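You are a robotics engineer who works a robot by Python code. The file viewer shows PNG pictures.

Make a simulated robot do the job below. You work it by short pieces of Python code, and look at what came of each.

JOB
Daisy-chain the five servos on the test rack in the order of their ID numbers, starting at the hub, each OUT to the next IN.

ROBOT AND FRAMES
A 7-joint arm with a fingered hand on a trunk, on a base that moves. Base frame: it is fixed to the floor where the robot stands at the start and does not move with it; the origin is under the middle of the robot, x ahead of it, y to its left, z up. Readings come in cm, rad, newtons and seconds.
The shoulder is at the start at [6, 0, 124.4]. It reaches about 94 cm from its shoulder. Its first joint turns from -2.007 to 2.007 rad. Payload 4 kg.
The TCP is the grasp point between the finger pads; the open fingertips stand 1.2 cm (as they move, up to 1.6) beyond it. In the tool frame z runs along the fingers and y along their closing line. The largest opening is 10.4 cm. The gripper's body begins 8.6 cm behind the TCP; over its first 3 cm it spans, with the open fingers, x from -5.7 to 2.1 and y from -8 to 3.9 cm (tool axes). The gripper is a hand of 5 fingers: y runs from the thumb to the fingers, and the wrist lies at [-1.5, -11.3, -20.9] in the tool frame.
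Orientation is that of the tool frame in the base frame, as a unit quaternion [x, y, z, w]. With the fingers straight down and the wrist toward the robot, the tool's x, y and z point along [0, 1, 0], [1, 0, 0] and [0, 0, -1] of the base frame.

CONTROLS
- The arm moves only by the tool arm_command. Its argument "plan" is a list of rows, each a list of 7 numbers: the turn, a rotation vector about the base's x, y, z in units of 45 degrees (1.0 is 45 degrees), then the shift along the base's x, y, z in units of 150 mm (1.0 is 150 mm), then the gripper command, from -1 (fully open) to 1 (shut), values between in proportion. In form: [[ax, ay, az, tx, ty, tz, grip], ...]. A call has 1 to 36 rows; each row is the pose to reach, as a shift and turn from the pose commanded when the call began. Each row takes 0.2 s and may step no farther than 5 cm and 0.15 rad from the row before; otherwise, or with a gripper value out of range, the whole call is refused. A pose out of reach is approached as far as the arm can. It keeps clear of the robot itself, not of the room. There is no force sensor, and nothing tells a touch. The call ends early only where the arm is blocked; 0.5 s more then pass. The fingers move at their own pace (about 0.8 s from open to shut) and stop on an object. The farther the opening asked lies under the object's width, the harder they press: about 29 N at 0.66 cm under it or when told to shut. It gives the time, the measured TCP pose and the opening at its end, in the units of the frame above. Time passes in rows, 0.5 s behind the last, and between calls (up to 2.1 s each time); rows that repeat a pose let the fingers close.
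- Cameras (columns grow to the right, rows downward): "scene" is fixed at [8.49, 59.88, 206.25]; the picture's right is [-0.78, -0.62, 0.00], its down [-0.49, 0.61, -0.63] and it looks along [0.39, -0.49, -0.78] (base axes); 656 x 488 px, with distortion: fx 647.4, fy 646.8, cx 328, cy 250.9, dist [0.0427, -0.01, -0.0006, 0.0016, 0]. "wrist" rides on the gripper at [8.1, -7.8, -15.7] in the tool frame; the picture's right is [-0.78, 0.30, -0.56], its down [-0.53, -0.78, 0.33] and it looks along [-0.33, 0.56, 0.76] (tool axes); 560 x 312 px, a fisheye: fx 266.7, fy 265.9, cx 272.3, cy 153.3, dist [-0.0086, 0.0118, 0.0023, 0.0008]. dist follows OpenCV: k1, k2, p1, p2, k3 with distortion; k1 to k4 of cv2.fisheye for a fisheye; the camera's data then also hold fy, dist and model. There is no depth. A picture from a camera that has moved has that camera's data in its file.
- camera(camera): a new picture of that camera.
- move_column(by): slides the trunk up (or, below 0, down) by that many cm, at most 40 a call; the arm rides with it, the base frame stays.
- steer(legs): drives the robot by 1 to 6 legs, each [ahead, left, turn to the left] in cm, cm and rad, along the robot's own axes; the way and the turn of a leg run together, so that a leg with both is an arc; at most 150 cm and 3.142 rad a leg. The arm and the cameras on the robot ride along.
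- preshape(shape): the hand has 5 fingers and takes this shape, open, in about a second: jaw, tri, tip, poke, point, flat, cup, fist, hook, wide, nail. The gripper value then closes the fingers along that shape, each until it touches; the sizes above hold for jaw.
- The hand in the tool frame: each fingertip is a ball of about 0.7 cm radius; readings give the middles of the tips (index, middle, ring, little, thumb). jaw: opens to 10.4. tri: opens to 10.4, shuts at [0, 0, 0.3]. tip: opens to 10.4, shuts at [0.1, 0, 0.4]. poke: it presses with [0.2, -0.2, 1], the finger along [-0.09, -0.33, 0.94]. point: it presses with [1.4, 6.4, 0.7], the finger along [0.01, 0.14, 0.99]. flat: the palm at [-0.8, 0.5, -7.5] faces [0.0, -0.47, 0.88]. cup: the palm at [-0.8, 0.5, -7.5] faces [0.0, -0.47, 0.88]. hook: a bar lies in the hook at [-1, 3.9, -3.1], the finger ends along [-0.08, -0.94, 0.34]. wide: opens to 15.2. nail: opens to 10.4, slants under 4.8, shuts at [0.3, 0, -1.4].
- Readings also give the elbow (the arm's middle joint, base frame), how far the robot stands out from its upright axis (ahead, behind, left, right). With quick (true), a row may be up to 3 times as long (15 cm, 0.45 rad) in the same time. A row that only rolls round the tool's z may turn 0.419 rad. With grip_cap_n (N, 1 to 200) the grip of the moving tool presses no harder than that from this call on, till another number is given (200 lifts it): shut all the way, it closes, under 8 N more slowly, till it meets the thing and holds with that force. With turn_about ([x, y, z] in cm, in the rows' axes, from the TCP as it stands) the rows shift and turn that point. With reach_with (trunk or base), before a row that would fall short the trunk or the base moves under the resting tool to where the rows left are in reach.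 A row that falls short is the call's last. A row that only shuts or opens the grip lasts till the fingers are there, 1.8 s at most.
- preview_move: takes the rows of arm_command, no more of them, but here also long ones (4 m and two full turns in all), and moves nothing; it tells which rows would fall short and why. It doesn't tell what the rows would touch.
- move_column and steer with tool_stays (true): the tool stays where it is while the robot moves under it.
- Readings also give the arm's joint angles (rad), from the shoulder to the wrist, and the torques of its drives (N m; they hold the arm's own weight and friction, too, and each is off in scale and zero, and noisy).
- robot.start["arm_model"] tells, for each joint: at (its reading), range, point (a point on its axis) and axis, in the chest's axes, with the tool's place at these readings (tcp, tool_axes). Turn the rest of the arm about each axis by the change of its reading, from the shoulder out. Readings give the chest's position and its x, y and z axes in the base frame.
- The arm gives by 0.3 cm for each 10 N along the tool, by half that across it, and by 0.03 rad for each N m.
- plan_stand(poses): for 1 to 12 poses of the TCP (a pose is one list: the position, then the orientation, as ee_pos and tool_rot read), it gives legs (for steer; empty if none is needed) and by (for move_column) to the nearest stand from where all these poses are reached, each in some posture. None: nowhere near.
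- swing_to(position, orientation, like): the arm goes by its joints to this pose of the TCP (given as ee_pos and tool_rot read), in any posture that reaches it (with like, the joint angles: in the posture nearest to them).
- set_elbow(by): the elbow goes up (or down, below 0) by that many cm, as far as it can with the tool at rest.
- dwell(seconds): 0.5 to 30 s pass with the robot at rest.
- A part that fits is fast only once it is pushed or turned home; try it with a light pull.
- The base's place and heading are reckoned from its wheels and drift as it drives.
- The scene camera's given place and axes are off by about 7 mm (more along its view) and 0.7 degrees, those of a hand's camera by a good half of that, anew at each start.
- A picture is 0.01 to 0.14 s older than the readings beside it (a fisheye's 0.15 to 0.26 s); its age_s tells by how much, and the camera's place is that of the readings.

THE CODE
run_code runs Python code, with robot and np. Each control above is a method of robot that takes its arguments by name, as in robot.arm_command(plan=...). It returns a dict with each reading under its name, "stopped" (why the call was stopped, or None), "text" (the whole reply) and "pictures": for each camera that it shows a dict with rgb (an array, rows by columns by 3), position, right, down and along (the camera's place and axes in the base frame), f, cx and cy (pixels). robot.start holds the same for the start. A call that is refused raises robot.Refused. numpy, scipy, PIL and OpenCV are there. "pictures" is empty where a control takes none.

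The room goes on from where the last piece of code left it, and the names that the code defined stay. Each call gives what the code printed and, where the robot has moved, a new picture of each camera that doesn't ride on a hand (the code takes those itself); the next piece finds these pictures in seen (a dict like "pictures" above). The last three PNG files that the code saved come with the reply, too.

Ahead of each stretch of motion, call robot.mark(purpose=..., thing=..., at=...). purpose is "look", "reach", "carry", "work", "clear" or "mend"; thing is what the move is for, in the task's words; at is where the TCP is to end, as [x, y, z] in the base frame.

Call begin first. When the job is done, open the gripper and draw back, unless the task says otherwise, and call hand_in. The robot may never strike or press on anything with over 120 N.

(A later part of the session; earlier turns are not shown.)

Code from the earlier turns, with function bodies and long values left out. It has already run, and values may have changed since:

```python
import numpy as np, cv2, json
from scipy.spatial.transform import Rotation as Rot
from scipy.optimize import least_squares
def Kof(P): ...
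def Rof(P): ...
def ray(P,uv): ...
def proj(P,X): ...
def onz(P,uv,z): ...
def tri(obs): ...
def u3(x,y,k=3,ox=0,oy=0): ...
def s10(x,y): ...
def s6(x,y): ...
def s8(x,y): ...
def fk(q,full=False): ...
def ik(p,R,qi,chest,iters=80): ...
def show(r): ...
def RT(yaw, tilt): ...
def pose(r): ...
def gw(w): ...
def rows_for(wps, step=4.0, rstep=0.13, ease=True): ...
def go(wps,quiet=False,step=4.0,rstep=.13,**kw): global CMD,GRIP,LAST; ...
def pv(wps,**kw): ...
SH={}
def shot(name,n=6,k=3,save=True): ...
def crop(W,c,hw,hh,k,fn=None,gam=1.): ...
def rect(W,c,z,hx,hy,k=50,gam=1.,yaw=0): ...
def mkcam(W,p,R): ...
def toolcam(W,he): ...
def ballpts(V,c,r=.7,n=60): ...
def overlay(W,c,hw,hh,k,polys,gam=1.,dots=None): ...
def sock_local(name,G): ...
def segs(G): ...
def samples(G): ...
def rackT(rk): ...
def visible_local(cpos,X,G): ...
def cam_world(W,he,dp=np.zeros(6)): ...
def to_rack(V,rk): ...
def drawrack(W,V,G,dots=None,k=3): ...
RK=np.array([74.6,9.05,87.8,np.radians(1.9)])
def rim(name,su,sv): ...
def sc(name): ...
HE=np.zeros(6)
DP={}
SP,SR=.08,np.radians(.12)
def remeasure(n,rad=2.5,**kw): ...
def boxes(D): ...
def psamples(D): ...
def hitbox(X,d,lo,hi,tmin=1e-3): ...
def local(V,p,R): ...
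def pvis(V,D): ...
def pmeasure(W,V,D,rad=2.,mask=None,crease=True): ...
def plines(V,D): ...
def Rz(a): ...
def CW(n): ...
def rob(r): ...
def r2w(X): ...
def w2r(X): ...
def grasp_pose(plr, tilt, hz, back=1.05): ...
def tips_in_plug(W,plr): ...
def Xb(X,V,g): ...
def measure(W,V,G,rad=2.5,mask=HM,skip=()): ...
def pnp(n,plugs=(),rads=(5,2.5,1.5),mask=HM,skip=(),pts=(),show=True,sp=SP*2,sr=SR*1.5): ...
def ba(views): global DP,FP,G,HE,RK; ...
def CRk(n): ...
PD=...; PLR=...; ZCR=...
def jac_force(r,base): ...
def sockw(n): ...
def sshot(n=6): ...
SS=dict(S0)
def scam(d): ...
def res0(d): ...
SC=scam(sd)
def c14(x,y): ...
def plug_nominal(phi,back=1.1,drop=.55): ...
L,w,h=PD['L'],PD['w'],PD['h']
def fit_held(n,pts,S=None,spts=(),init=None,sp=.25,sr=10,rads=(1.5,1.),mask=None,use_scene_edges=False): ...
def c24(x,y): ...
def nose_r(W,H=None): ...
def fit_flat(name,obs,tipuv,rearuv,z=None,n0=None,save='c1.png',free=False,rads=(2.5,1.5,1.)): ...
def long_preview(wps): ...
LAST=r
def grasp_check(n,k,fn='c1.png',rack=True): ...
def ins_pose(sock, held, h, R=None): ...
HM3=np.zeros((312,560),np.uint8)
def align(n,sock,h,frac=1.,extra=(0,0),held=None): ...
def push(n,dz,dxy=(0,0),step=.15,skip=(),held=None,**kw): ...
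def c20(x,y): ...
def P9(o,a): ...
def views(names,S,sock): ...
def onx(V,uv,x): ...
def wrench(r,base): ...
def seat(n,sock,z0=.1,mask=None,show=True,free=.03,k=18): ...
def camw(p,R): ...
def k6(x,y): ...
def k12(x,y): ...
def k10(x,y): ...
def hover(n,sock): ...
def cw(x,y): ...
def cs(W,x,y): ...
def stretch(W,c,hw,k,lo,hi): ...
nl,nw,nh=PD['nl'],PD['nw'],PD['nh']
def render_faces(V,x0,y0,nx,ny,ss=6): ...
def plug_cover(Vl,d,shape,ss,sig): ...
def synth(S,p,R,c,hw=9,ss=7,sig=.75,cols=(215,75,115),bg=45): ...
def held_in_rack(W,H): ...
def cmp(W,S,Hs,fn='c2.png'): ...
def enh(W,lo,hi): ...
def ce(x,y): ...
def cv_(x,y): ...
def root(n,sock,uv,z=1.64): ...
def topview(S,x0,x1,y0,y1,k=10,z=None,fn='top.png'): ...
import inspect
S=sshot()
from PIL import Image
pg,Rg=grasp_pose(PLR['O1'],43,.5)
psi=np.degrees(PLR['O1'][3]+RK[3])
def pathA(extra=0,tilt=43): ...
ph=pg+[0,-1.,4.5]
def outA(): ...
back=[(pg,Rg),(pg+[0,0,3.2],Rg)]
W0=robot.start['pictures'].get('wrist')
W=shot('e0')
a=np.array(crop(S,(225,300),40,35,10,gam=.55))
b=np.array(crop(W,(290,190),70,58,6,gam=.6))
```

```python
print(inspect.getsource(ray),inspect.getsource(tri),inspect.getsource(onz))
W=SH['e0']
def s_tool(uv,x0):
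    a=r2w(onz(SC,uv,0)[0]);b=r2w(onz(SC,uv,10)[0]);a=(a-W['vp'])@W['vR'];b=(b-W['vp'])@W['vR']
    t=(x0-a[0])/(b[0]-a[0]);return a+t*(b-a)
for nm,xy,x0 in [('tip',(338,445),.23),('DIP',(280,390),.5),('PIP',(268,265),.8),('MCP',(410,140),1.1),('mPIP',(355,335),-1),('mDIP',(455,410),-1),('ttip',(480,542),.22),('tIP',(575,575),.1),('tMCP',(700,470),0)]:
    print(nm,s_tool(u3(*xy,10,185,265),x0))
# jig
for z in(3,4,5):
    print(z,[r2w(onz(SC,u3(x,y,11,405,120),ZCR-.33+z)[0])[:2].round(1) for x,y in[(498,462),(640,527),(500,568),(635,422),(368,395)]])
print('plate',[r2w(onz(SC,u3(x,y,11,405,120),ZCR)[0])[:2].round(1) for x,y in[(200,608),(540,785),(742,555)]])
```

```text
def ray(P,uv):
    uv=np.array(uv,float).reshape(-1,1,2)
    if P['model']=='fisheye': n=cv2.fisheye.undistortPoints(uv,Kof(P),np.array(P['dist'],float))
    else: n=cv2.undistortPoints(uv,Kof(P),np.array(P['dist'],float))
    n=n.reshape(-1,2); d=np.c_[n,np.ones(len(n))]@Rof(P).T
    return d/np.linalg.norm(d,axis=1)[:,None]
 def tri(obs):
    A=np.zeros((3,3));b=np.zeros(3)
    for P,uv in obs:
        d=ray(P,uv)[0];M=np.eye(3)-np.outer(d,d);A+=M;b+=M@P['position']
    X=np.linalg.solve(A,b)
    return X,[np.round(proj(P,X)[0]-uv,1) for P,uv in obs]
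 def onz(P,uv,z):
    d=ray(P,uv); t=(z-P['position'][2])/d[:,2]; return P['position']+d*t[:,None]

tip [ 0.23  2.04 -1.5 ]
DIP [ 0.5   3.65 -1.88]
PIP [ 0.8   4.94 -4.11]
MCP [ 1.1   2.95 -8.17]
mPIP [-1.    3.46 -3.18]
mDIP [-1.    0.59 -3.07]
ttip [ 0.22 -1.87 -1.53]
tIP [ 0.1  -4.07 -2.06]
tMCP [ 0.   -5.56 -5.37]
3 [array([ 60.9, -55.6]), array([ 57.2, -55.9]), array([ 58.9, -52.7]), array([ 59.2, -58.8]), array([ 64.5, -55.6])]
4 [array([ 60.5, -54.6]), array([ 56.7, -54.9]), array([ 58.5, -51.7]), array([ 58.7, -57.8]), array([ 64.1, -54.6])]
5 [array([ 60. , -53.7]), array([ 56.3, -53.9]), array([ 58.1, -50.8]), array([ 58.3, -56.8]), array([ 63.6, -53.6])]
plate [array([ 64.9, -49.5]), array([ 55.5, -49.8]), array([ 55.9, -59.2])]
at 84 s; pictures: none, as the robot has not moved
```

```python
Rh=RT(0,43);ph=np.array([49.3,-55.,90.6])
wps=[(np.array([66.5,15,97.5]),RT(2,-42),gw(2.2)),(np.array([53,-30,99.]),RT(1,20),gw(2.2)),(np.array([49.3,-50,93.5]),Rh,gw(2.2)),(ph,Rh,gw(2.2),2.)]
pv(wps)
robot.mark(purpose='reach',thing='orange lead, far plug',at=[50,-57,85])
r=go(wps)
W=shot('e1')
```

```text
23 every row is in reach
fingertips at the last pose, as now bent (base frame): [[51.1, -53.8, 91.3], [48.8, -52.4, 94.6], [48.5, -53.1, 96.2], [48.4, -53.4, 97.4], [47.2, -53.8, 91.4]]
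t 90.2 n 23 pos [ 49.24 -54.85  90.44] err [-0.06  0.15 -0.16] roterr [ 0.13 -0.16 -0.2 ] w 2.16 q [ 1.23  0.92  0.    1.74 -0.81 -0.55 -0.56] tips [0.32, 1.88, -1.29] [0.22, -1.91, -1.46] chest [17.05, -0.05, 116.38]
at 90 s; pictures: scene, w_e1.png
```

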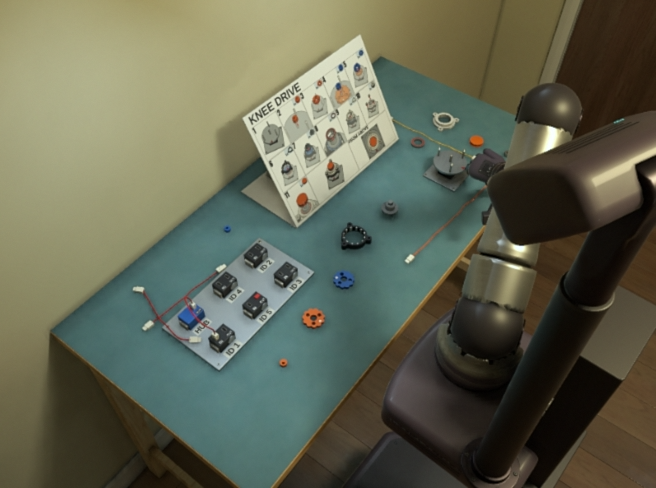

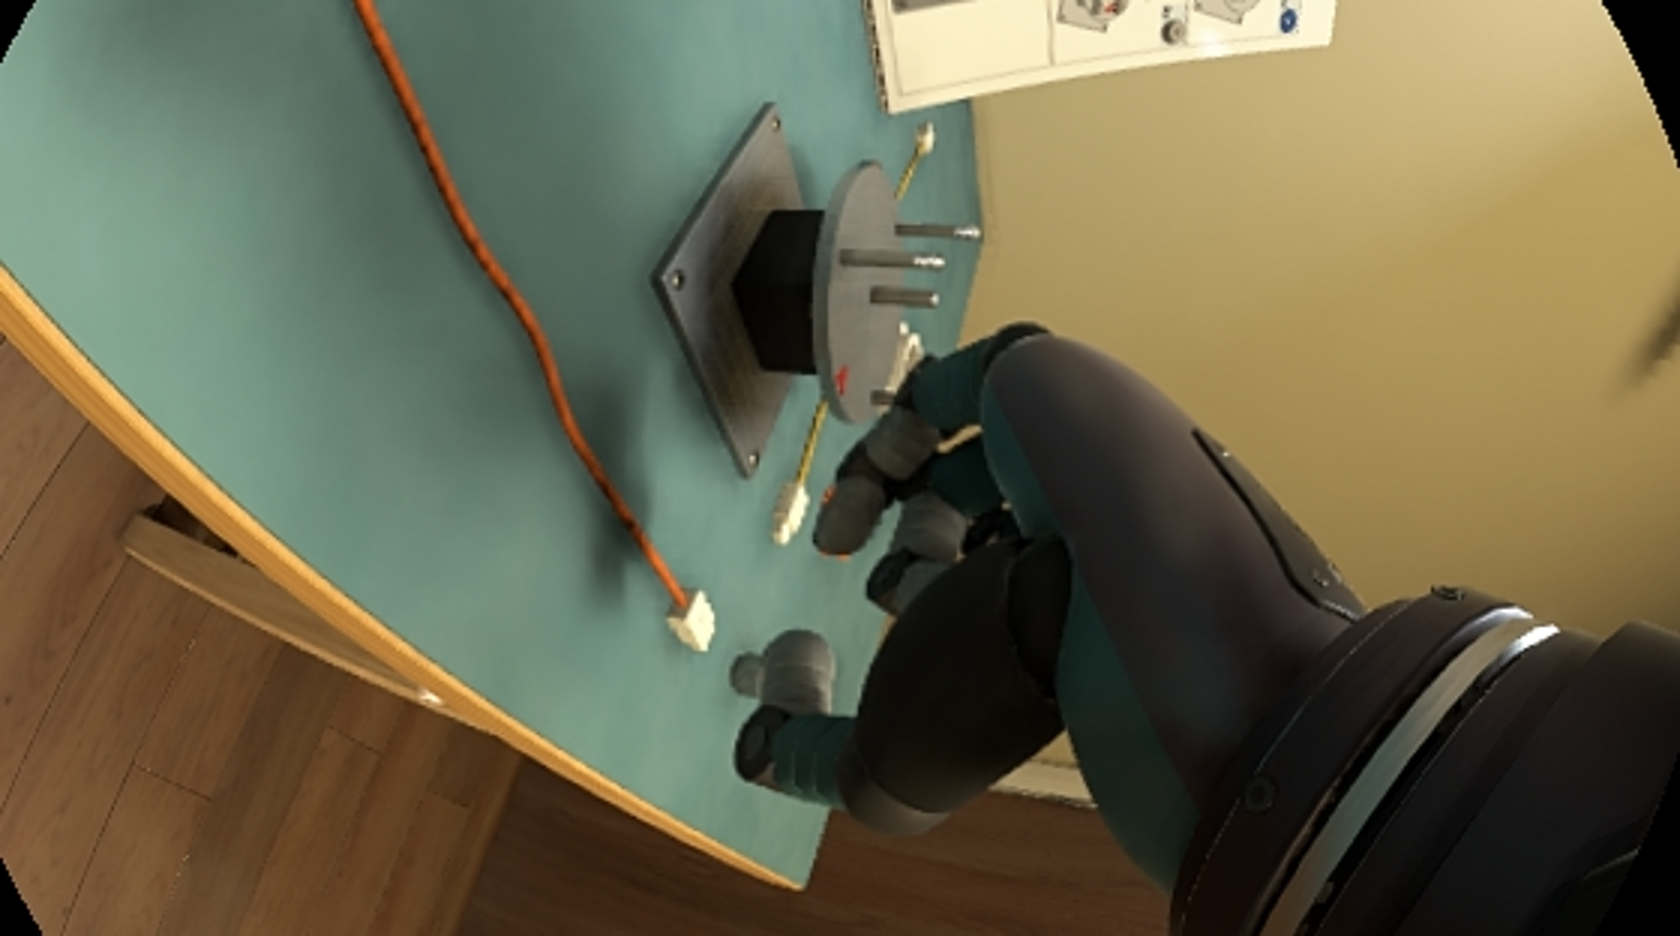

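```python
S=sshot();W=SH['e1']
crop(W,(270,100),65,70,8,'c0.png',gam=.8);crop(W,(235,200),22,22,22,'c1.png',gam=1.3);crop(S,(440,155),60,45,11,'c2.png',gam=.8)
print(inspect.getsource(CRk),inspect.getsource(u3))
```

```text
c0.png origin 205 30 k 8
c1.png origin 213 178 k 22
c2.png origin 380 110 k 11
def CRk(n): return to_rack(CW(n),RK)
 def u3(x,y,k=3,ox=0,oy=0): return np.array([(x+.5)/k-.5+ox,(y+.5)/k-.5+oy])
at 90 s; pictures: c0.png, c1.png, c2.png
```

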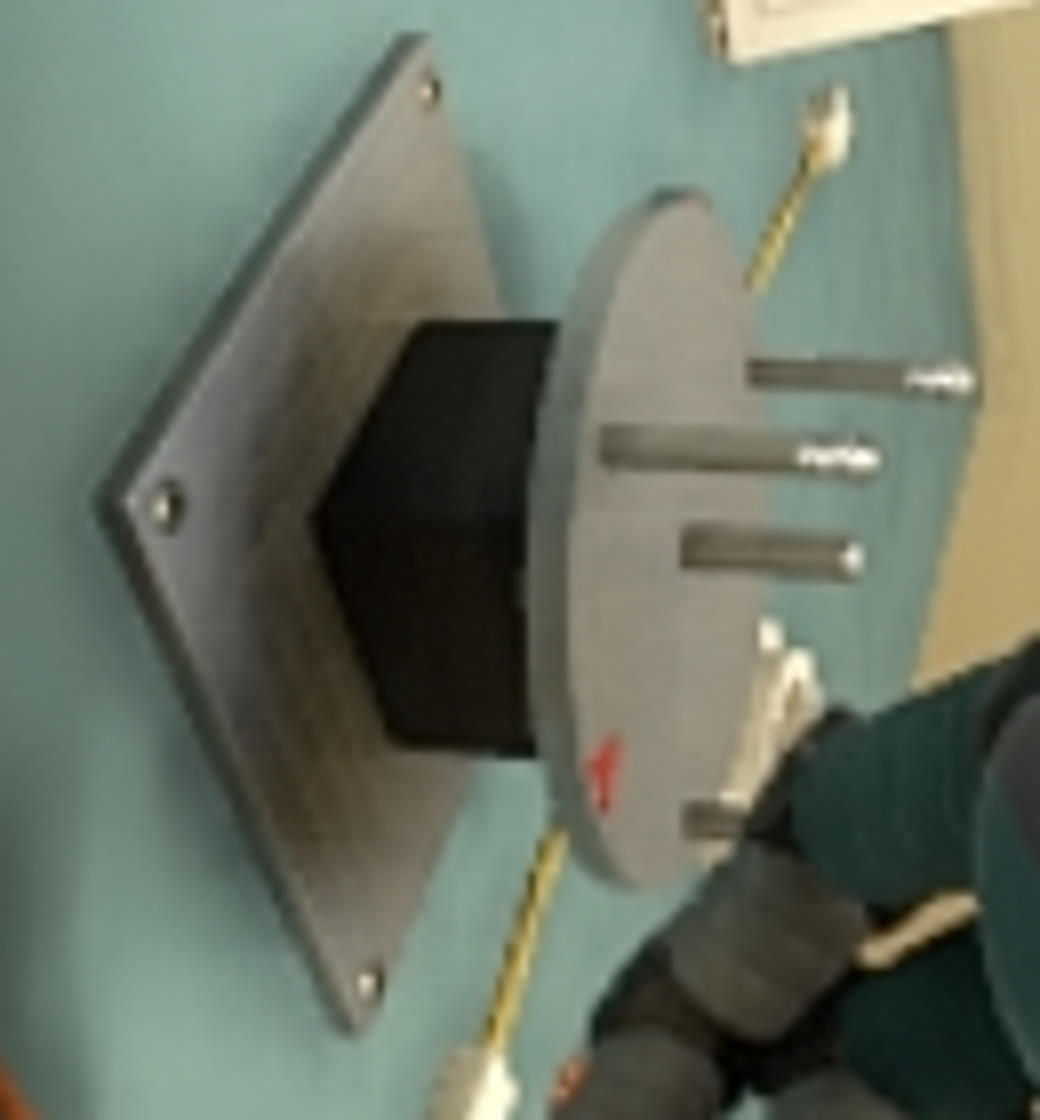

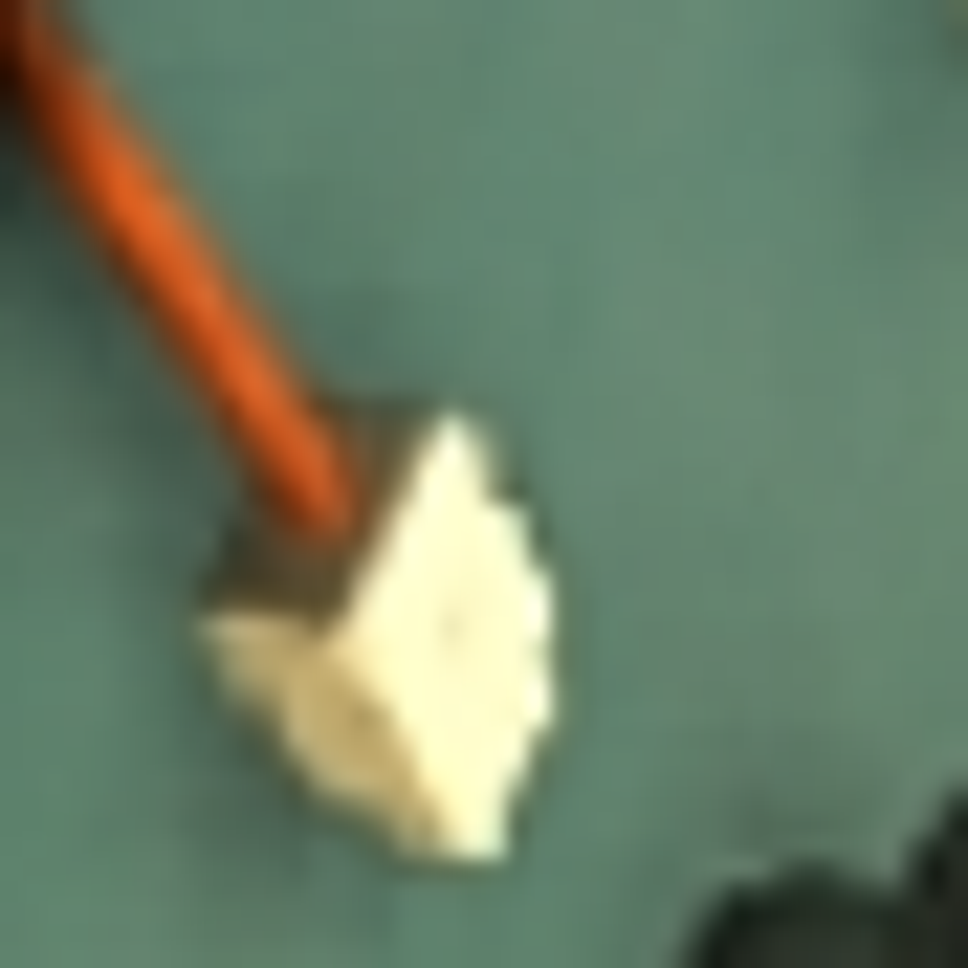

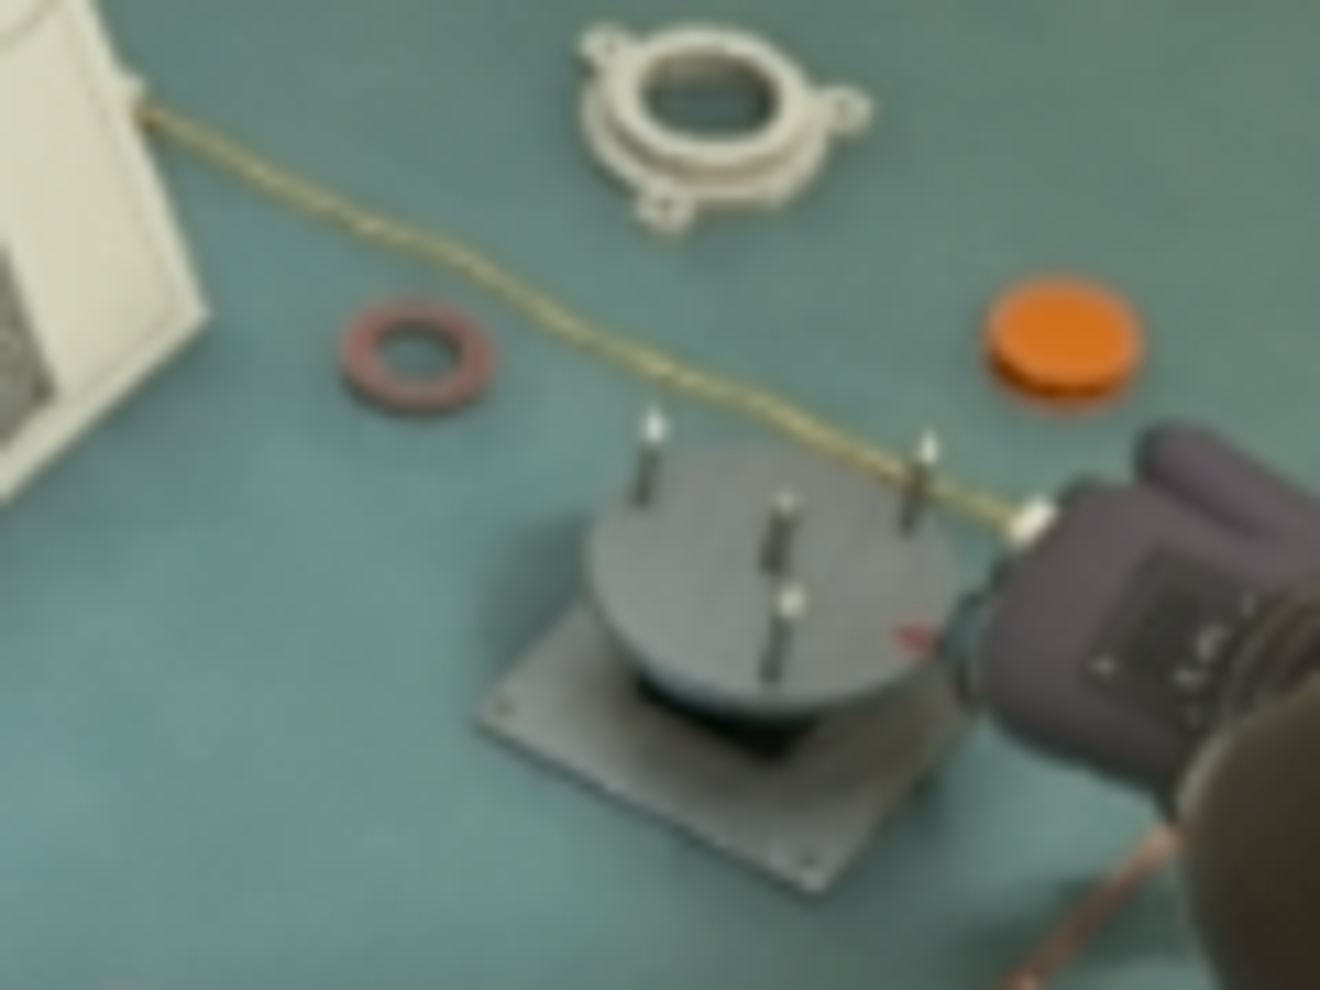

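```python
DP['e1']=np.zeros(6);W['vp'],W['vR']=W['tp'].copy(),W['tR'].copy()
V=CRk('e1')
a=lambda x,y:u3(x,y,8,205,30);b=lambda x,y:u3(x,y,11,405,120)
JP={'screw far':(a(428,90),b(230,600)),'screw near':(a(168,505),b(535,750)),'screw right':(a(367,982),b(717,552)),'centre pin foot':(a(685,548),b(498,458)),'centre pin top':(a(862,558),b(510,392)),'pinA foot':(a(603,447),b(497,567)),'pinA top':(a(878,458),b(517,483)),'pinB foot':(a(750,372),b(368,393)),'pinB top':(a(972,380),b(380,305)),'pinC foot':(a(685,820),b(635,420)),'red':(a(603,770),b(640,526)),'sign':(a(735,62),u3(208,315,11,380,110)),'yfar rear':(a(817,165),u3(135,105,11,380,110)),'ynear rear':(a(493,1050),b(738,410))}
for k,(p1,p2) in JP.items():
    X,e=tri([(V,p1),(SC,p2)]);print(k,r2w(X),e)
c=lambda x,y:u3(x,y,22,213,178)
ZT=ZCR-h
pts=[((-L,w,h),c(455,408)),((-L,-w,h),c(328,635)),((-L,-w,-h),c(198,622)),((-L,0,0),c(322,520))]
print('table z',RK[2]+ZT)
def fit_corners(n,pts,x0,zs=.15,rs=.02):
    V=CRk(n)
    def PR(x): return np.r_[x[:2],x[3]],Rot.from_euler('ZYX',[x[2],x[4],x[5]]).as_matrix()
    s=least_squares(lambda x:np.concatenate([[(x[3]-ZCR)/zs,x[4]/rs,x[5]/rs]]+[(proj(local(V,*PR(x)),np.array(X,float))[0]-uv)/.5 for X,uv in pts]),x0)
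    print('res',np.abs(s.fun).max(),'world',r2w(PR(s.x)[0]),'psi',np.degrees(s.x[2]+RK[3]),'pitch roll',np.degrees(s.x[4:]));return s.x,local(V,*PR(s.x))
x,Vl=fit_corners('e1',pts,np.r_[w2r(np.array([50,-58,85.4]))[:2],-1.6,ZCR,0,0])
tipuv=proj(Vl,[nl,0,0])[0];rearuv=proj(Vl,[-L,0,0])[0]
fit_flat('O2',['e1'],tipuv,rearuv,rads=(1.5,1.));
Image.fromarray(overlay(W,proj(Vl,[-.5,0,0])[0],20,20,20,plines(local(V,PLR['O2'][:3],Rz(PLR['O2'][3])),PD)+[(p,(0,255,255)) for p in []],gam=1.2)).save('c1.png')
print('yellow far',r2w(onz(V,a(832,90),ZCR)[0]),r2w(onz(V,a(817,165),ZCR)[0]))
```

```text
screw far [ 64.27 -49.88  85.8 ] [array([-0.1, -0.1]), array([ 0. , -0.1])]
screw near [ 56.04 -50.29  85.75] [array([0.3, 0.3]), array([-0.1,  0.1])]
screw right [ 56.31 -58.59  85.7 ] [array([0.1, 0.3]), array([-0.1,  0.1])]
centre pin foot [ 60.27 -54.21  89.62] [array([0., 0.]), array([-0.,  0.])]
centre pin top [ 60.24 -54.12  91.83] [array([-0.1, -0.3]), array([ 0.1, -0.1])]
pinA foot [ 58.3  -51.13  89.67] [array([-0., -0.]), array([ 0., -0.])]
pinA top [ 58.09 -50.89  92.68] [array([-0.3, -0.5]), array([ 0.2, -0.1])]
pinB foot [ 63.82 -54.07  89.65] [array([0.1, 0.1]), array([-0.1,  0. ])]
pinB top [ 63.79 -53.92  92.61] [array([-0.3, -0.5]), array([ 0.2, -0.1])]
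pinC foot [ 58.5  -57.25  89.66] [array([0.1, 0.2]), array([-0.1,  0. ])]
red [ 56.51 -54.33  89.64] [array([0.2, 0.4]), array([-0.1,  0.1])]
sign [ 77.76 -56.52  85.87] [array([0.1, 0.1]), array([-0.,  0.])]
yfar rear [ 84.13 -62.4   85.45] [array([-0.5, -0.6]), array([ 0.4, -0.4])]
ynear rear [ 58.48 -62.93  85.83] [array([0.1, 0.4]), array([-0.2,  0.1])]
table z 85.07129514593115
res 0.8637512146088966 world [ 50.19 -60.25  85.43] psi -95.9338902507564 pitch roll [-0.14  0.04]
O2 len 2.24 rack [-26.76 -68.32] -3.3 world [ 50.34 -60.29  85.4 ] psi -93.5 pitch,roll [-0.04  0.03]
yellow far [ 86.94 -62.    85.4 ] [ 84.61 -62.81  85.4 ]
at 90 s; pictures: c1.png
```

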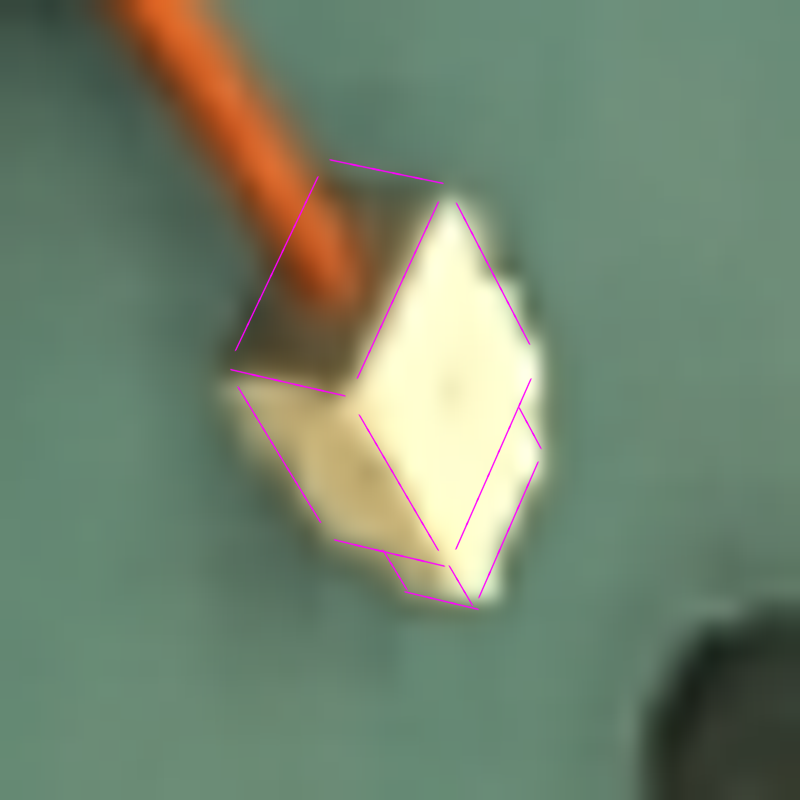

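```python
JC=np.array([60.27,-54.2])
for xy in[(680,187),(635,888),(655,192),(620,880)]:
    d=ray(V,a(*xy))[0]@rackT(RK)[0].T;o=r2w(V['position']);n=np.array([-d[1],d[0]]);n/=np.linalg.norm(n);t=((JC-o[:2])@d[:2])/(d[:2]@d[:2]);print('rim r',abs((JC-o[:2])@n).round(2),'z',(o[2]+t*d[2]).round(2))
IDX=np.array([[.5,3.6,-1.9,.8],[.8,4.9,-4.1,1.],[.95,3.93,-6.1,1.05],[1.1,2.95,-8.17,1.3]]);MID=np.array([[-1,3.46,-3.18,1.],[-1,2.9,-8,1.3]])
def clear_jig(p,R):
    out=[]
    for ch_ in(IDX,MID):
        for i in range(len(ch_)-1):
            for s in np.linspace(0,1,5):
                q=ch_[i]*(1-s)+ch_[i+1]*s;X=p+R@q[:3];dr=max(0,np.linalg.norm(X[:2]-JC)-4.6);dz=max(0,X[2]-89.65,89.1-X[2]);out.append(np.hypot(dr,dz)-q[3])
    return round(min(out),2)
for hz,dx,dy in[(5,-.8,-1.),(3,-.8,-1),(2.2,-.6,-.8),(1.8,-.4,-.5),(1.8,-.15,0),(1.15,-.15,0),(.8,-.15,0)]:
    p,R=grasp_pose(PLR['O2'],43,hz);print(hz,clear_jig(p+[dx,dy,0],R),p+[dx,dy,0])
```

```text
rim r 4.43 z 89.55
rim r 4.21 z 89.45
rim r 4.36 z 89.24
rim r 4.14 z 89.25
5 2.14 [ 49.53 -61.41  89.22]
3 1.37 [ 49.53 -61.41  87.22]
2.2 1.06 [ 49.73 -61.21  86.42]
1.8 0.74 [ 49.93 -60.91  86.02]
1.8 0.3 [ 50.18 -60.41  86.02]
1.15 0.37 [ 50.18 -60.41  85.37]
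0.8 0.46 [ 50.18 -60.41  85.02]
at 90 s; pictures: none, as the robot has not moved
```

```python
off=W['vp']-W['cmd'][0]
p5,Rg=grasp_pose(PLR['O2'],43,5);p2,_=grasp_pose(PLR['O2'],43,1.9)
r=go([(p5+[-.7,-.7,0]-off,Rg,gw(2.1),3.),(p2+[-.3,-.2,0]-off,Rg,gw(2.1),1.2)],grip_cap_n=6)
W=shot('e2');DP['e2']=np.zeros(6);W['vp'],W['vR']=W['tp'].copy(),W['tR'].copy()
V=local(CRk('e2'),PLR['O2'][:3],Rz(PLR['O2'][3]));Vt=toolcam(W,HE)
Image.fromarray(overlay(W,(262,198),30,34,14,plines(V,PD)+[ballpts(Vt,W['tips'][i]) for i in(0,4)],gam=.9)).save('c1.png')
print(tips_in_plug(W,PLR['O2']))
```

```text
t 91.9 n 6 pos [ 50.11 -60.79  86.15] err [ 0.02 -0.03 -0.13] roterr [ 0.36 -0.08 -0.2 ] w 2.13 q [ 1.23  1.1   0.    1.49 -0.83 -0.48 -0.49] tips [0.32, 1.88, -1.29] [0.23, -1.79, -1.45] chest [17.06, -0.09, 116.38]
[[-0.59  1.69  1.81]
 [-0.64 -1.98  1.99]]
at 92 s; pictures: scene, w_e2.png, c1.png
```

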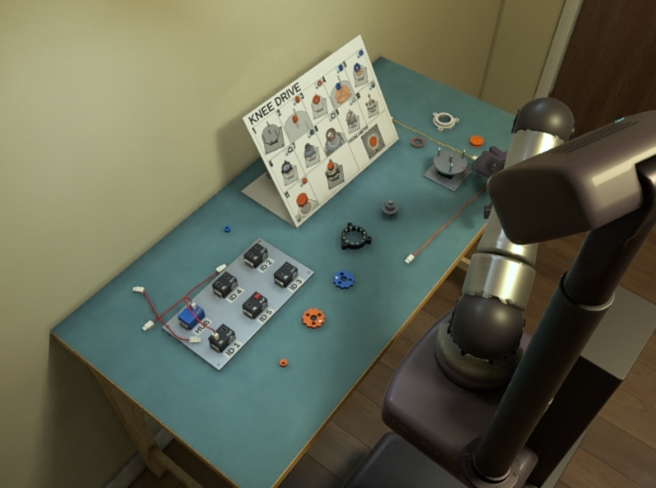

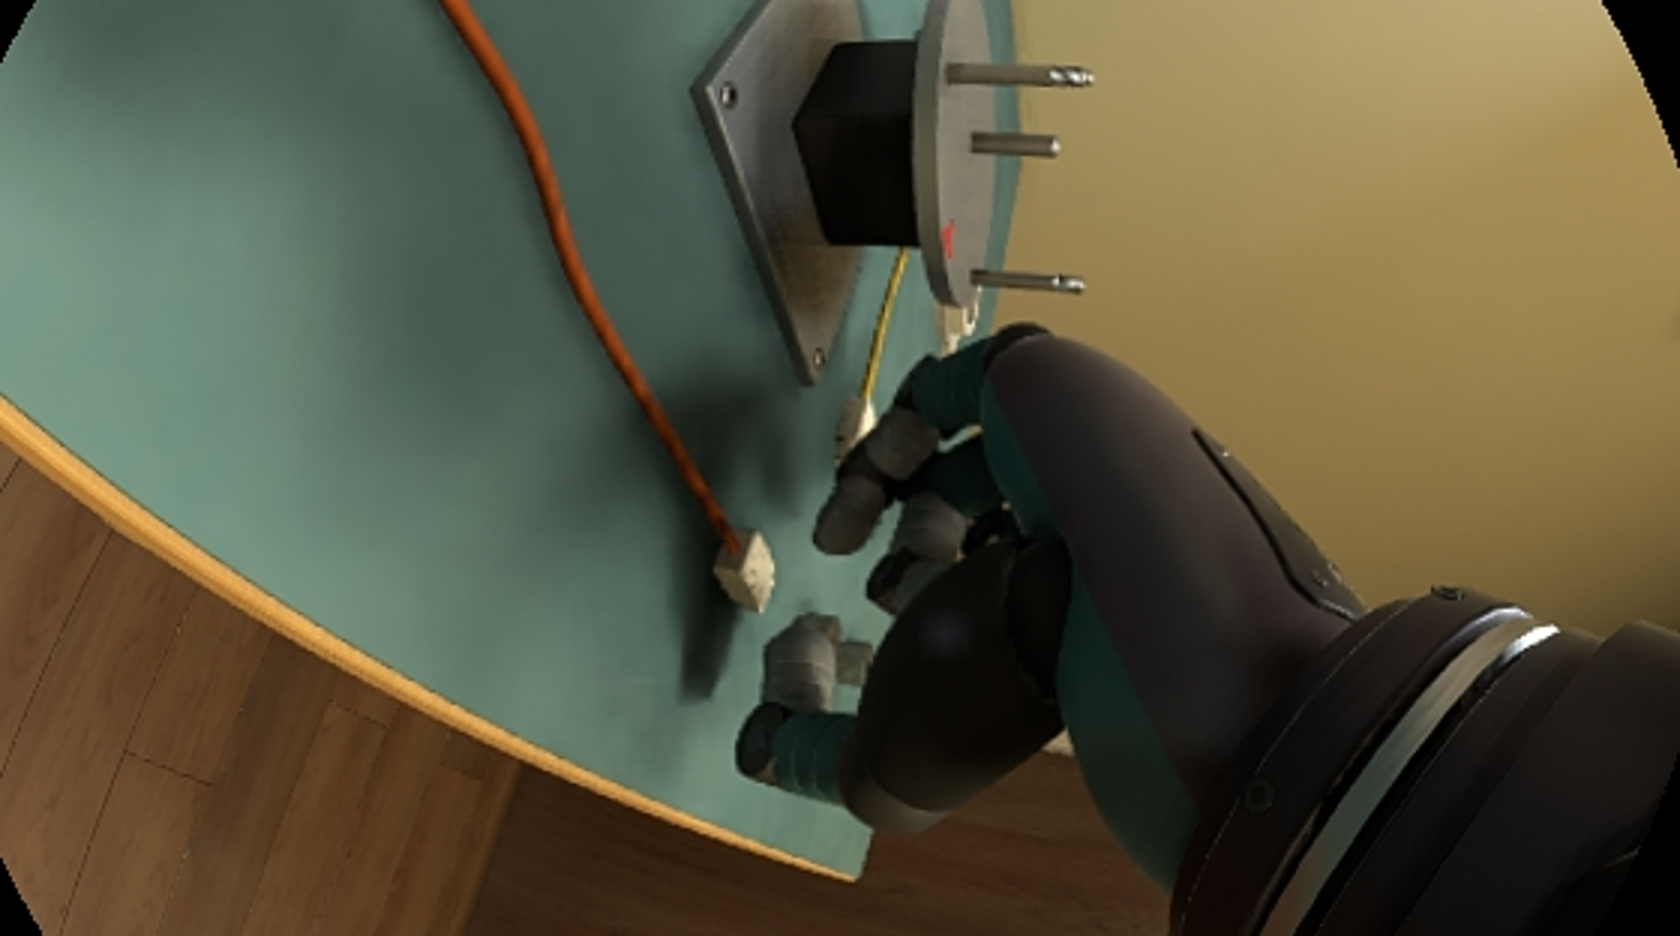

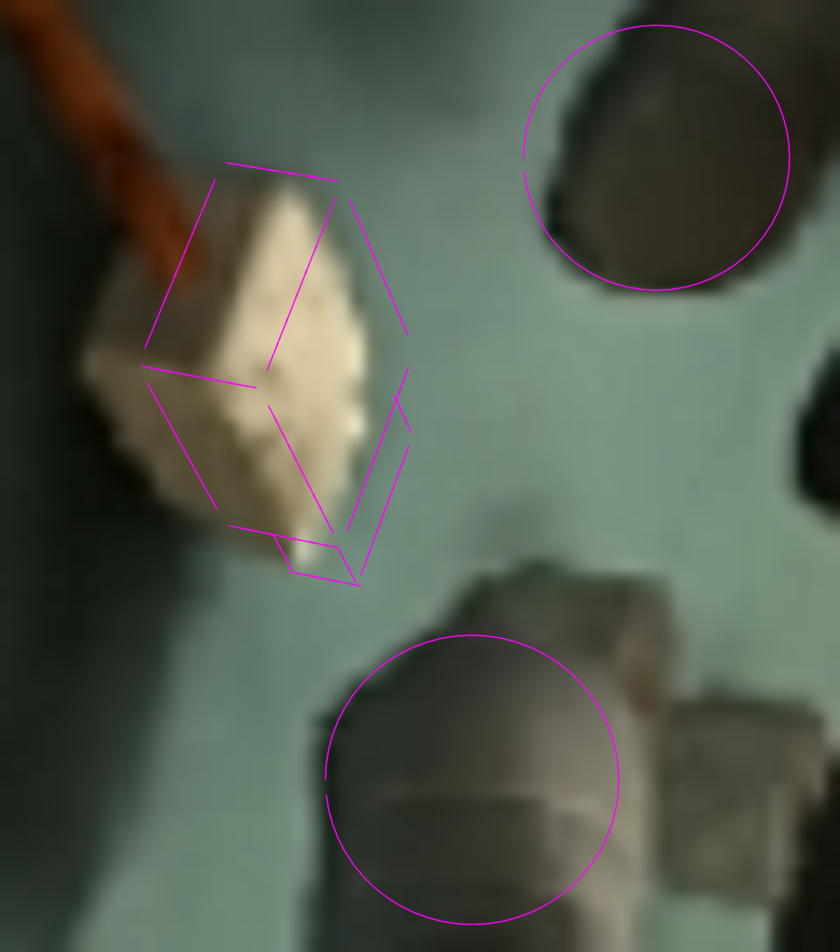

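```python
crop(W,(295,68),75,68,8,'c0.png',gam=.8);crop(W,(248,190),20,20,24,'c1.png',gam=.6);print(SP,SR)
```

```text
c0.png origin 220 0 k 8
c1.png origin 228 170 k 24
0.08 0.0020943951023931952
at 92 s; pictures: c0.png, c1.png
```

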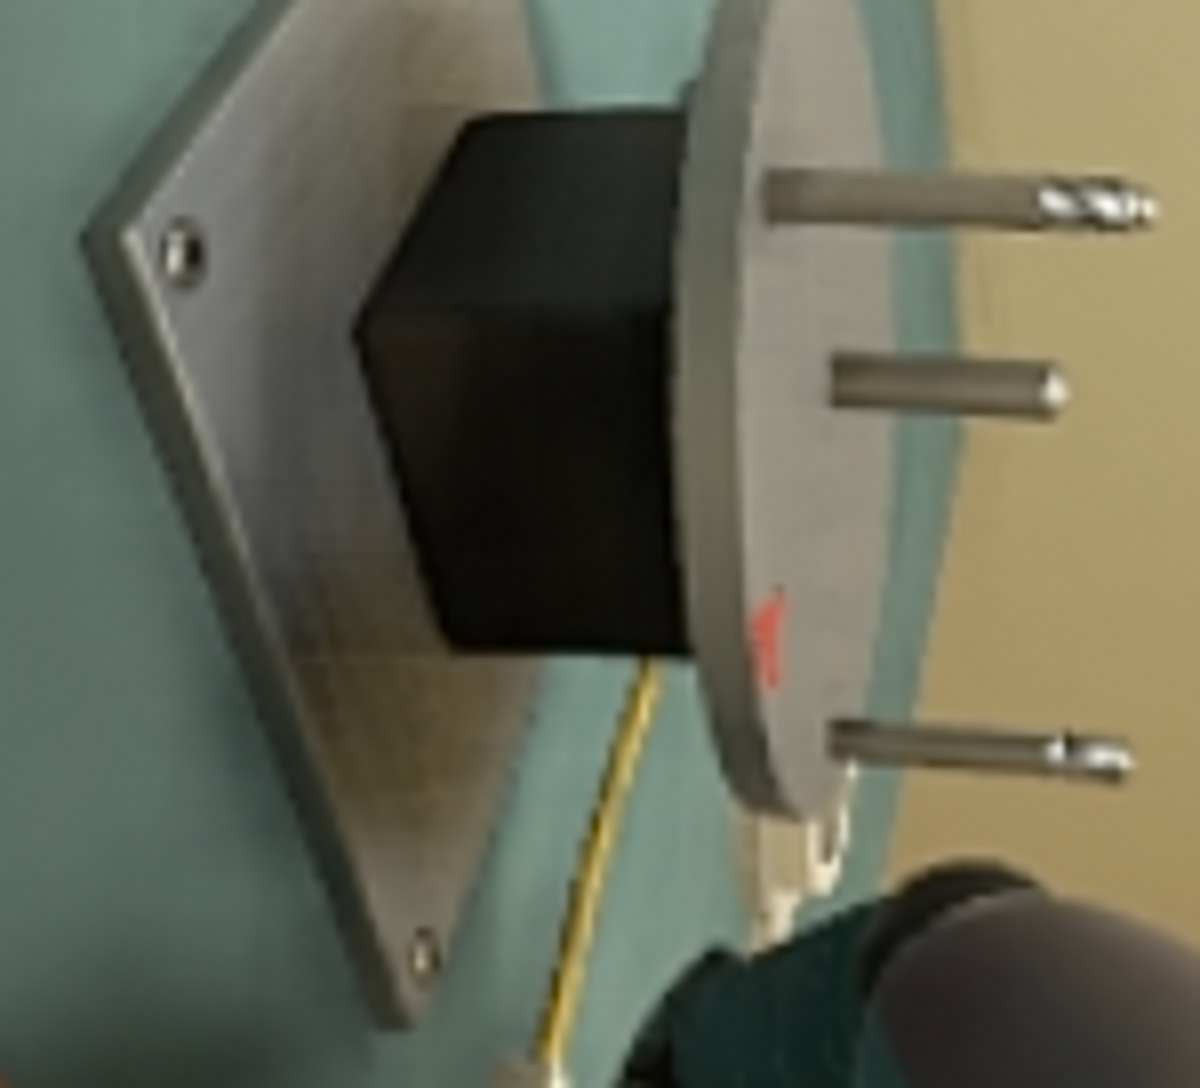

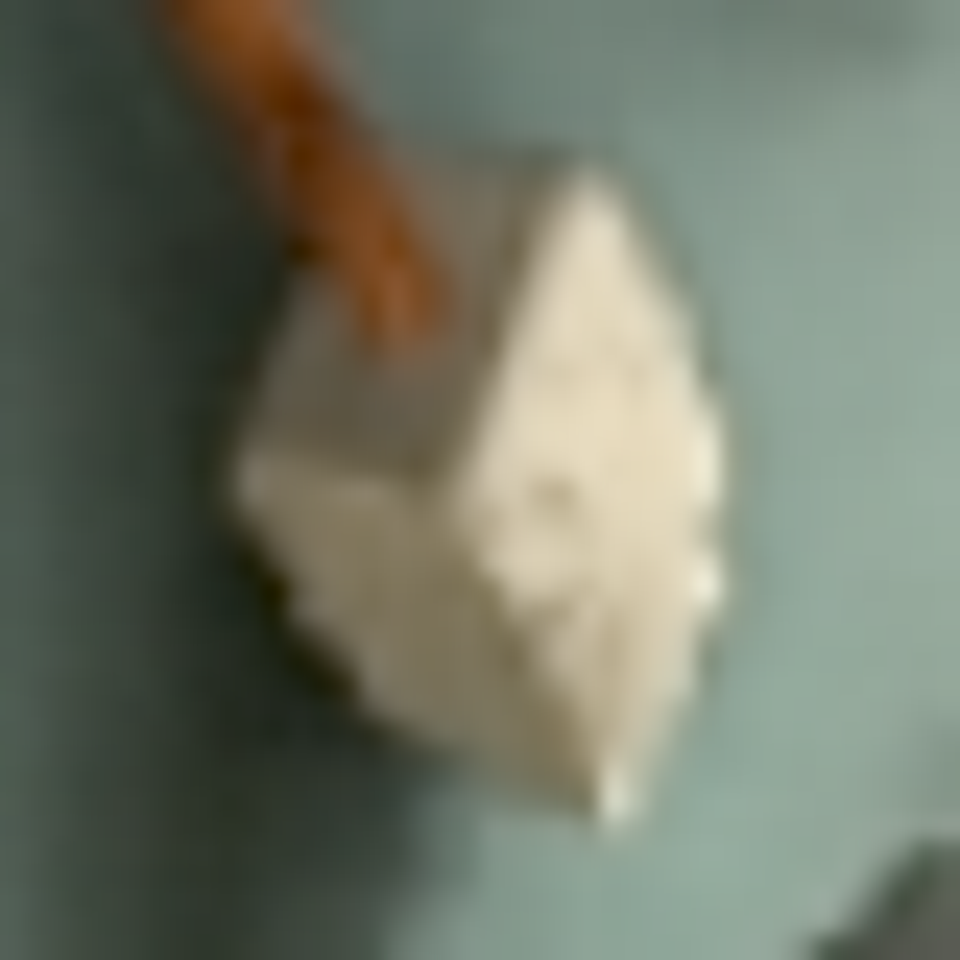

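```python
a2=lambda x,y:u3(x,y,8,220,0);c2=lambda x,y:u3(x,y,24,228,170)
OB={k:{'e1':v[0],'S':v[1]} for k,v in JP.items() if 'rear' not in k}
for k,xy in {'screw near':(183,253),'screw right':(423,957),'centre pin foot':(833,380),'centre pin top':(1066,390),'pinA foot':(768,197),'pinA top':(1158,207),'pinC foot':(832,738),'red':(768,637)}.items(): OB[k]['e2']=a2(*xy)
OB['corner low']={'e1':a(93,503),'e2':a2(80,238)};OB['box']={'e1':a(310,517),'e2':a2(352,333)};OB['corner r low']={'e1':a(343,1035),'e2':a2(388,1027)}
PC={'e1':pts+[((nl,-nw,nh),c(505,862))],'e2':[((-L,w,h),c2(590,160)),((-L,-w,h),c2(455,497)),((-L,-w,-h),c2(232,465)),((-L,0,0),c2(410,325)),((nl,-nw,nh),c2(628,835))]}
def miniba(OB,PC,x0,names,ontable=(),zs=.3):
    keys=list(OB);cams=lambda n,d:SC if n=='S' else to_rack(cam_world(SH[n],HE,d),RK)
    X0=[tri([(cams(n,np.zeros(6)),uv) for n,uv in OB[k].items()])[0] for k in keys];N=len(names)
    def un(v): return v[:6],v[6:6+6*N].reshape(N,6),v[6+6*N:10+6*N],v[10+6*N:].reshape(-1,3)
    def res(v):
        cm,d,pl,X=un(v);r=[cm[:3]/.25,cm[3:]/np.radians(.3),(d[:,:3]/.08).ravel(),(d[:,3:]/np.radians(.2)).ravel(),[(pl[3]-ZCR)/zs]]
        C={n:cams(n,cm+d[i]) for i,n in enumerate(names)};C['S']=SC
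        for k,Xk in zip(keys,X):
            for n,uv in OB[k].items(): r.append((proj(C[n],Xk)[0]-uv)/(.5 if n!='S' else .6))
            if k in ontable: r.append([(Xk[2]-(pl[3]-h))/.04])
        for n in PC:
            Vl=local(C[n],np.r_[pl[:2],pl[3]],Rz(pl[2]))
            for Xp,uv in PC[n]: r.append((proj(Vl,np.array(Xp,float))[0]-uv)/.5)
        return np.concatenate(r)
    s=least_squares(res,np.r_[np.zeros(6+6*N),x0[:2],x0[3],x0[2],np.ravel(X0)],x_scale='jac');cm,d,pl,X=un(s.x)
    for i,n in enumerate(names):
        DP[n]=cm+d[i];W=SH[n];W['vp']=W['tp']+DP[n][:3];W['vR']=Rot.from_rotvec(DP[n][3:]).as_matrix()@W['tR'];print(n,'dp',DP[n][:3],np.degrees(DP[n][3:]),'minus cmd',W['vp']-W['cmd'][0])
    plr=np.r_[pl[:2],pl[3],pl[2]];print('rms',np.sqrt(np.mean(s.fun**2)),'max',np.abs(s.fun).max(),'plug',r2w(plr[:3]),np.degrees(plr[3]+RK[3]),'sd',np.sqrt(np.diag(np.linalg.inv(s.jac.T@s.jac)))[6+6*N:10+6*N])
    return plr,{k:r2w(x) for k,x in zip(keys,X)}
plr,XJ=miniba(OB,PC,PLR['O2'],['e1','e2'],ontable=('corner low','corner r low'))
print(XJ);print(tips_in_plug(SH['e2'],plr))
V=local(CRk('e2'),plr[:3],Rz(plr[3]));V1=local(CRk('e1'),plr[:3],Rz(plr[3]))
Image.fromarray(np.hstack([overlay(SH['e2'],(248,190),20,20,18,plines(V,PD),gam=.6),overlay(SH['e1'],(231,206),20,20,18,plines(V1,PD),gam=1.2)])).save('c1.png')
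```

```text
e1 dp [-0.17 -0.02 -0.16] [ 0.24  0.04 -0.04] minus cmd [-0.23  0.13 -0.32]
e2 dp [-0.18 -0.01  0.12] [0.12 0.09 0.02] minus cmd [-0.16 -0.04 -0.01]
rms 0.48999531622340864 max 1.799871907846466 plug [ 50.12 -60.17  85.29] -91.91520783477225 sd [0.13 0.25 0.02 0.19]
{'screw far': array([ 64.39, -50.05,  85.52]), 'screw near': array([ 56.14, -50.49,  85.38]), 'screw right': array([ 56.4 , -58.9 ,  85.36]), 'centre pin foot': array([ 60.42, -54.48,  89.32]), 'centre pin top': array([ 60.4 , -54.46,  91.56]), 'pinA foot': array([ 58.48, -51.43,  89.36]), 'pinA top': array([ 58.25, -51.27,  92.47]), 'pinB foot': array([ 63.95, -54.3 ,  89.38]), 'pinB top': array([ 63.88, -54.19,  92.42]), 'pinC foot': array([ 58.66, -57.61,  89.32]), 'red': array([ 56.69, -54.69,  89.3 ]), 'sign': array([ 77.92, -56.71,  85.58]), 'corner low': array([ 55.49, -49.92,  84.97]), 'box': array([ 58.93, -52.98,  85.22]), 'corner r low': array([ 55.95, -59.55,  84.97])}
[[-0.42  1.74  2.04]
 [-0.57 -1.93  2.22]]
at 92 s; pictures: c1.png
```

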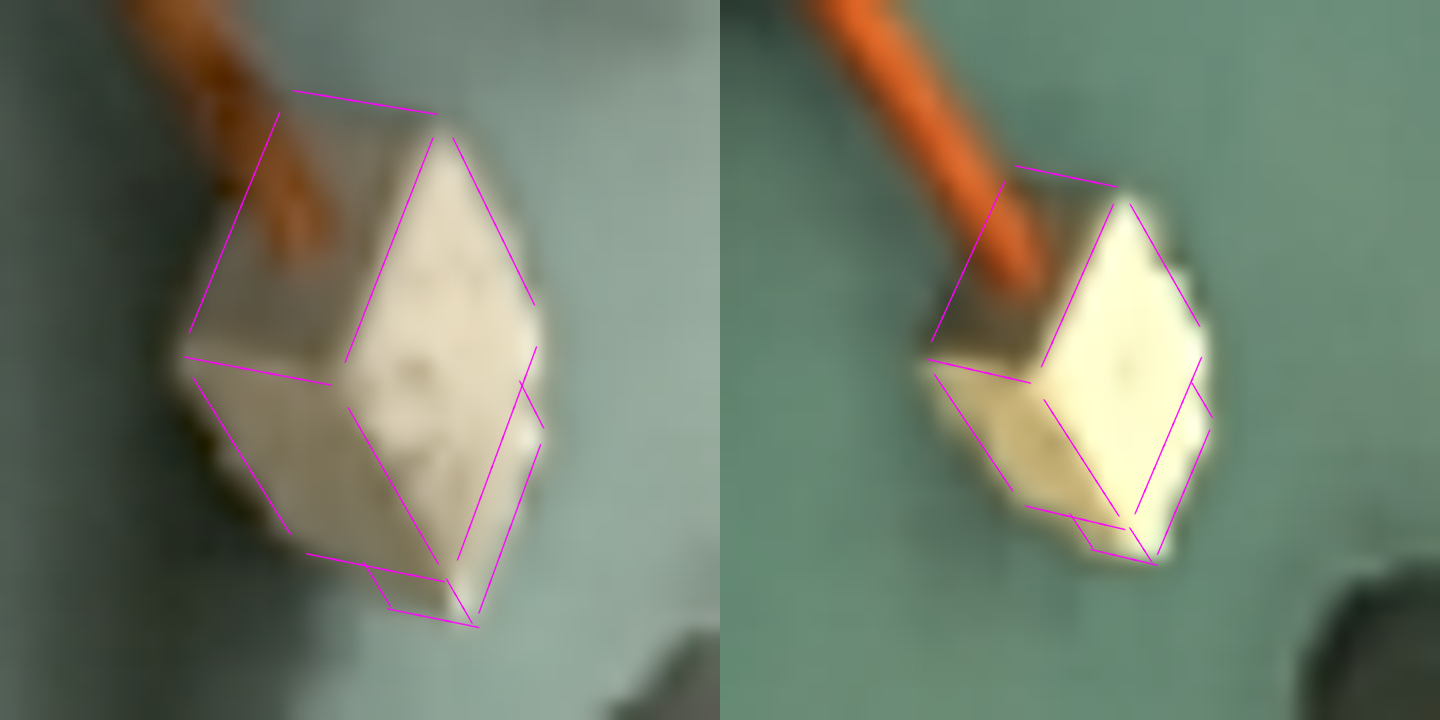

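```python
PLR['O2']=plr.copy();PLR['O2'][3]=np.radians(-93)-RK[3]
off=SH['e2']['vp']-SH['e2']['cmd'][0];dz=plr[2]-ZCR
TQ=LAST['joint torques']
p1,Rg=grasp_pose(PLR['O2'],43,1.3+dz);p0,_=grasp_pose(PLR['O2'],43,.62+dz)
r=go([(p1-off+[-.05,0,0],Rg,None,.6),(p0-off+[-.05,0,0],Rg,None,.3)]);print('F',jac_force(LAST,TQ))
W=shot('e3',save=False);DP['e3']=np.r_[W['cmd'][0]+off-W['tp'],DP['e2'][3:]]
W['vp']=W['tp']+DP['e3'][:3];W['vR']=Rot.from_rotvec(DP['e3'][3:]).as_matrix()@W['tR']
V=local(CRk('e3'),PLR['O2'][:3],Rz(PLR['O2'][3]));Vt=toolcam(W,HE)
Image.fromarray(overlay(W,(268,198),30,34,14,plines(V,PD)+[ballpts(Vt,W['tips'][i]) for i in(0,4)],gam=.55)).save('c1.png')
print(tips_in_plug(W,PLR['O2']),DP['e3'])
```

```text
t 93.3 n 5 pos [ 50.18 -60.26  84.85] err [-0.05 -0.    0.1 ] roterr [ 0.18 -0.17 -0.07] w 2.17 q [ 1.22  1.13 -0.01  1.49 -0.8  -0.51 -0.52] tips [0.26, 1.88, -1.4] [0.23, -1.79, -1.45] chest [17.01, -0.02, 116.39]
F [0.3  0.51 6.71]
[[-1.01  1.83  0.63]
 [-1.03 -1.84  0.68]] [-0.11 -0.04 -0.11  0.    0.    0.  ]
at 93 s; pictures: scene, c1.png
```

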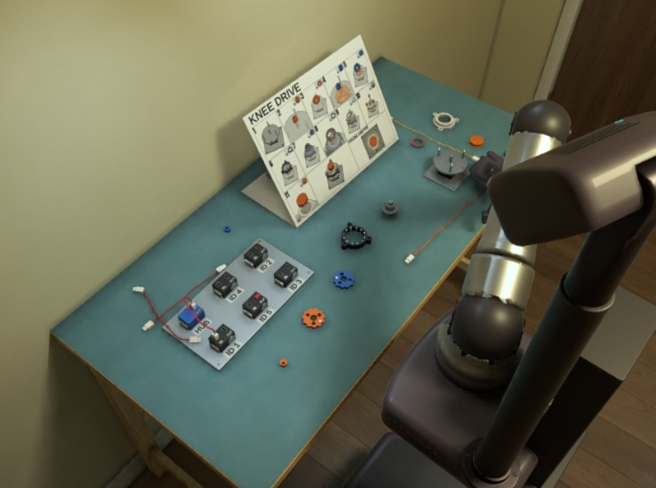

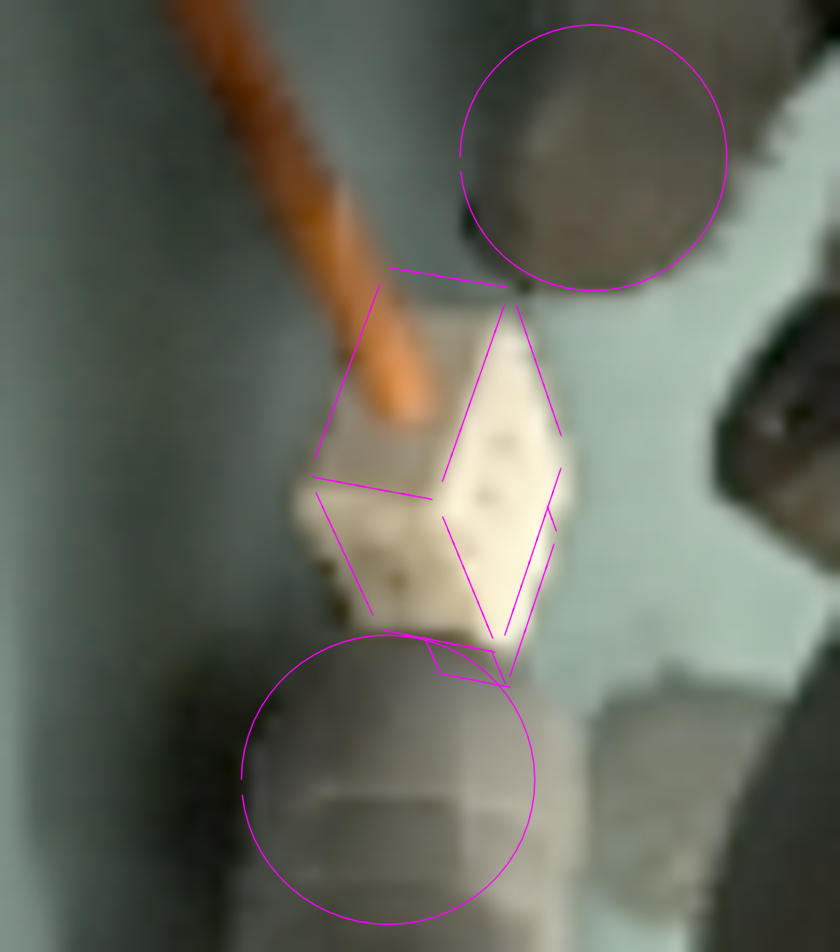

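```python
ns=['c3','c4','c5','c6','d3','d4','d5','e3']
for n in ns: print(n,SH[n]['cmd'][0],SH[n]['tips'][[0,4]].ravel())
ims=[np.array(crop(SH[n],(268,198),18,22,10,gam=.7)) for n in ns]
Image.fromarray(np.vstack([np.hstack(ims[:4]),np.hstack(ims[4:])])).save('c1.png')
```

```text
c3 [55.3  28.63 85.25] [ 0.27  1.85 -1.3   0.23 -1.88 -1.43]
c4 [55.2  28.6  85.03] [ 0.28  1.06 -1.32  0.19 -1.33 -1.41]
c5 [55.2  28.6  88.23] [ 0.3   0.98 -1.36  0.33 -1.31 -1.56]
c6 [69.48 21.09 90.73] [ 0.34  0.87 -1.39  0.16 -1.31 -1.27]
d3 [76.09 35.42 84.85] [ 0.37  1.06 -1.39  0.27 -1.45 -1.55]
d4 [76.09 35.42 88.05] [ 0.3   1.03 -1.38  0.29 -1.31 -1.54]
d5 [78.58 18.84 90.86] [ 0.3   1.03 -1.38  0.29 -1.31 -1.54]
e3 [ 50.23 -60.26  84.75] [ 0.26  1.88 -1.4   0.23 -1.79 -1.45]
at 93 s; pictures: c1.png
```

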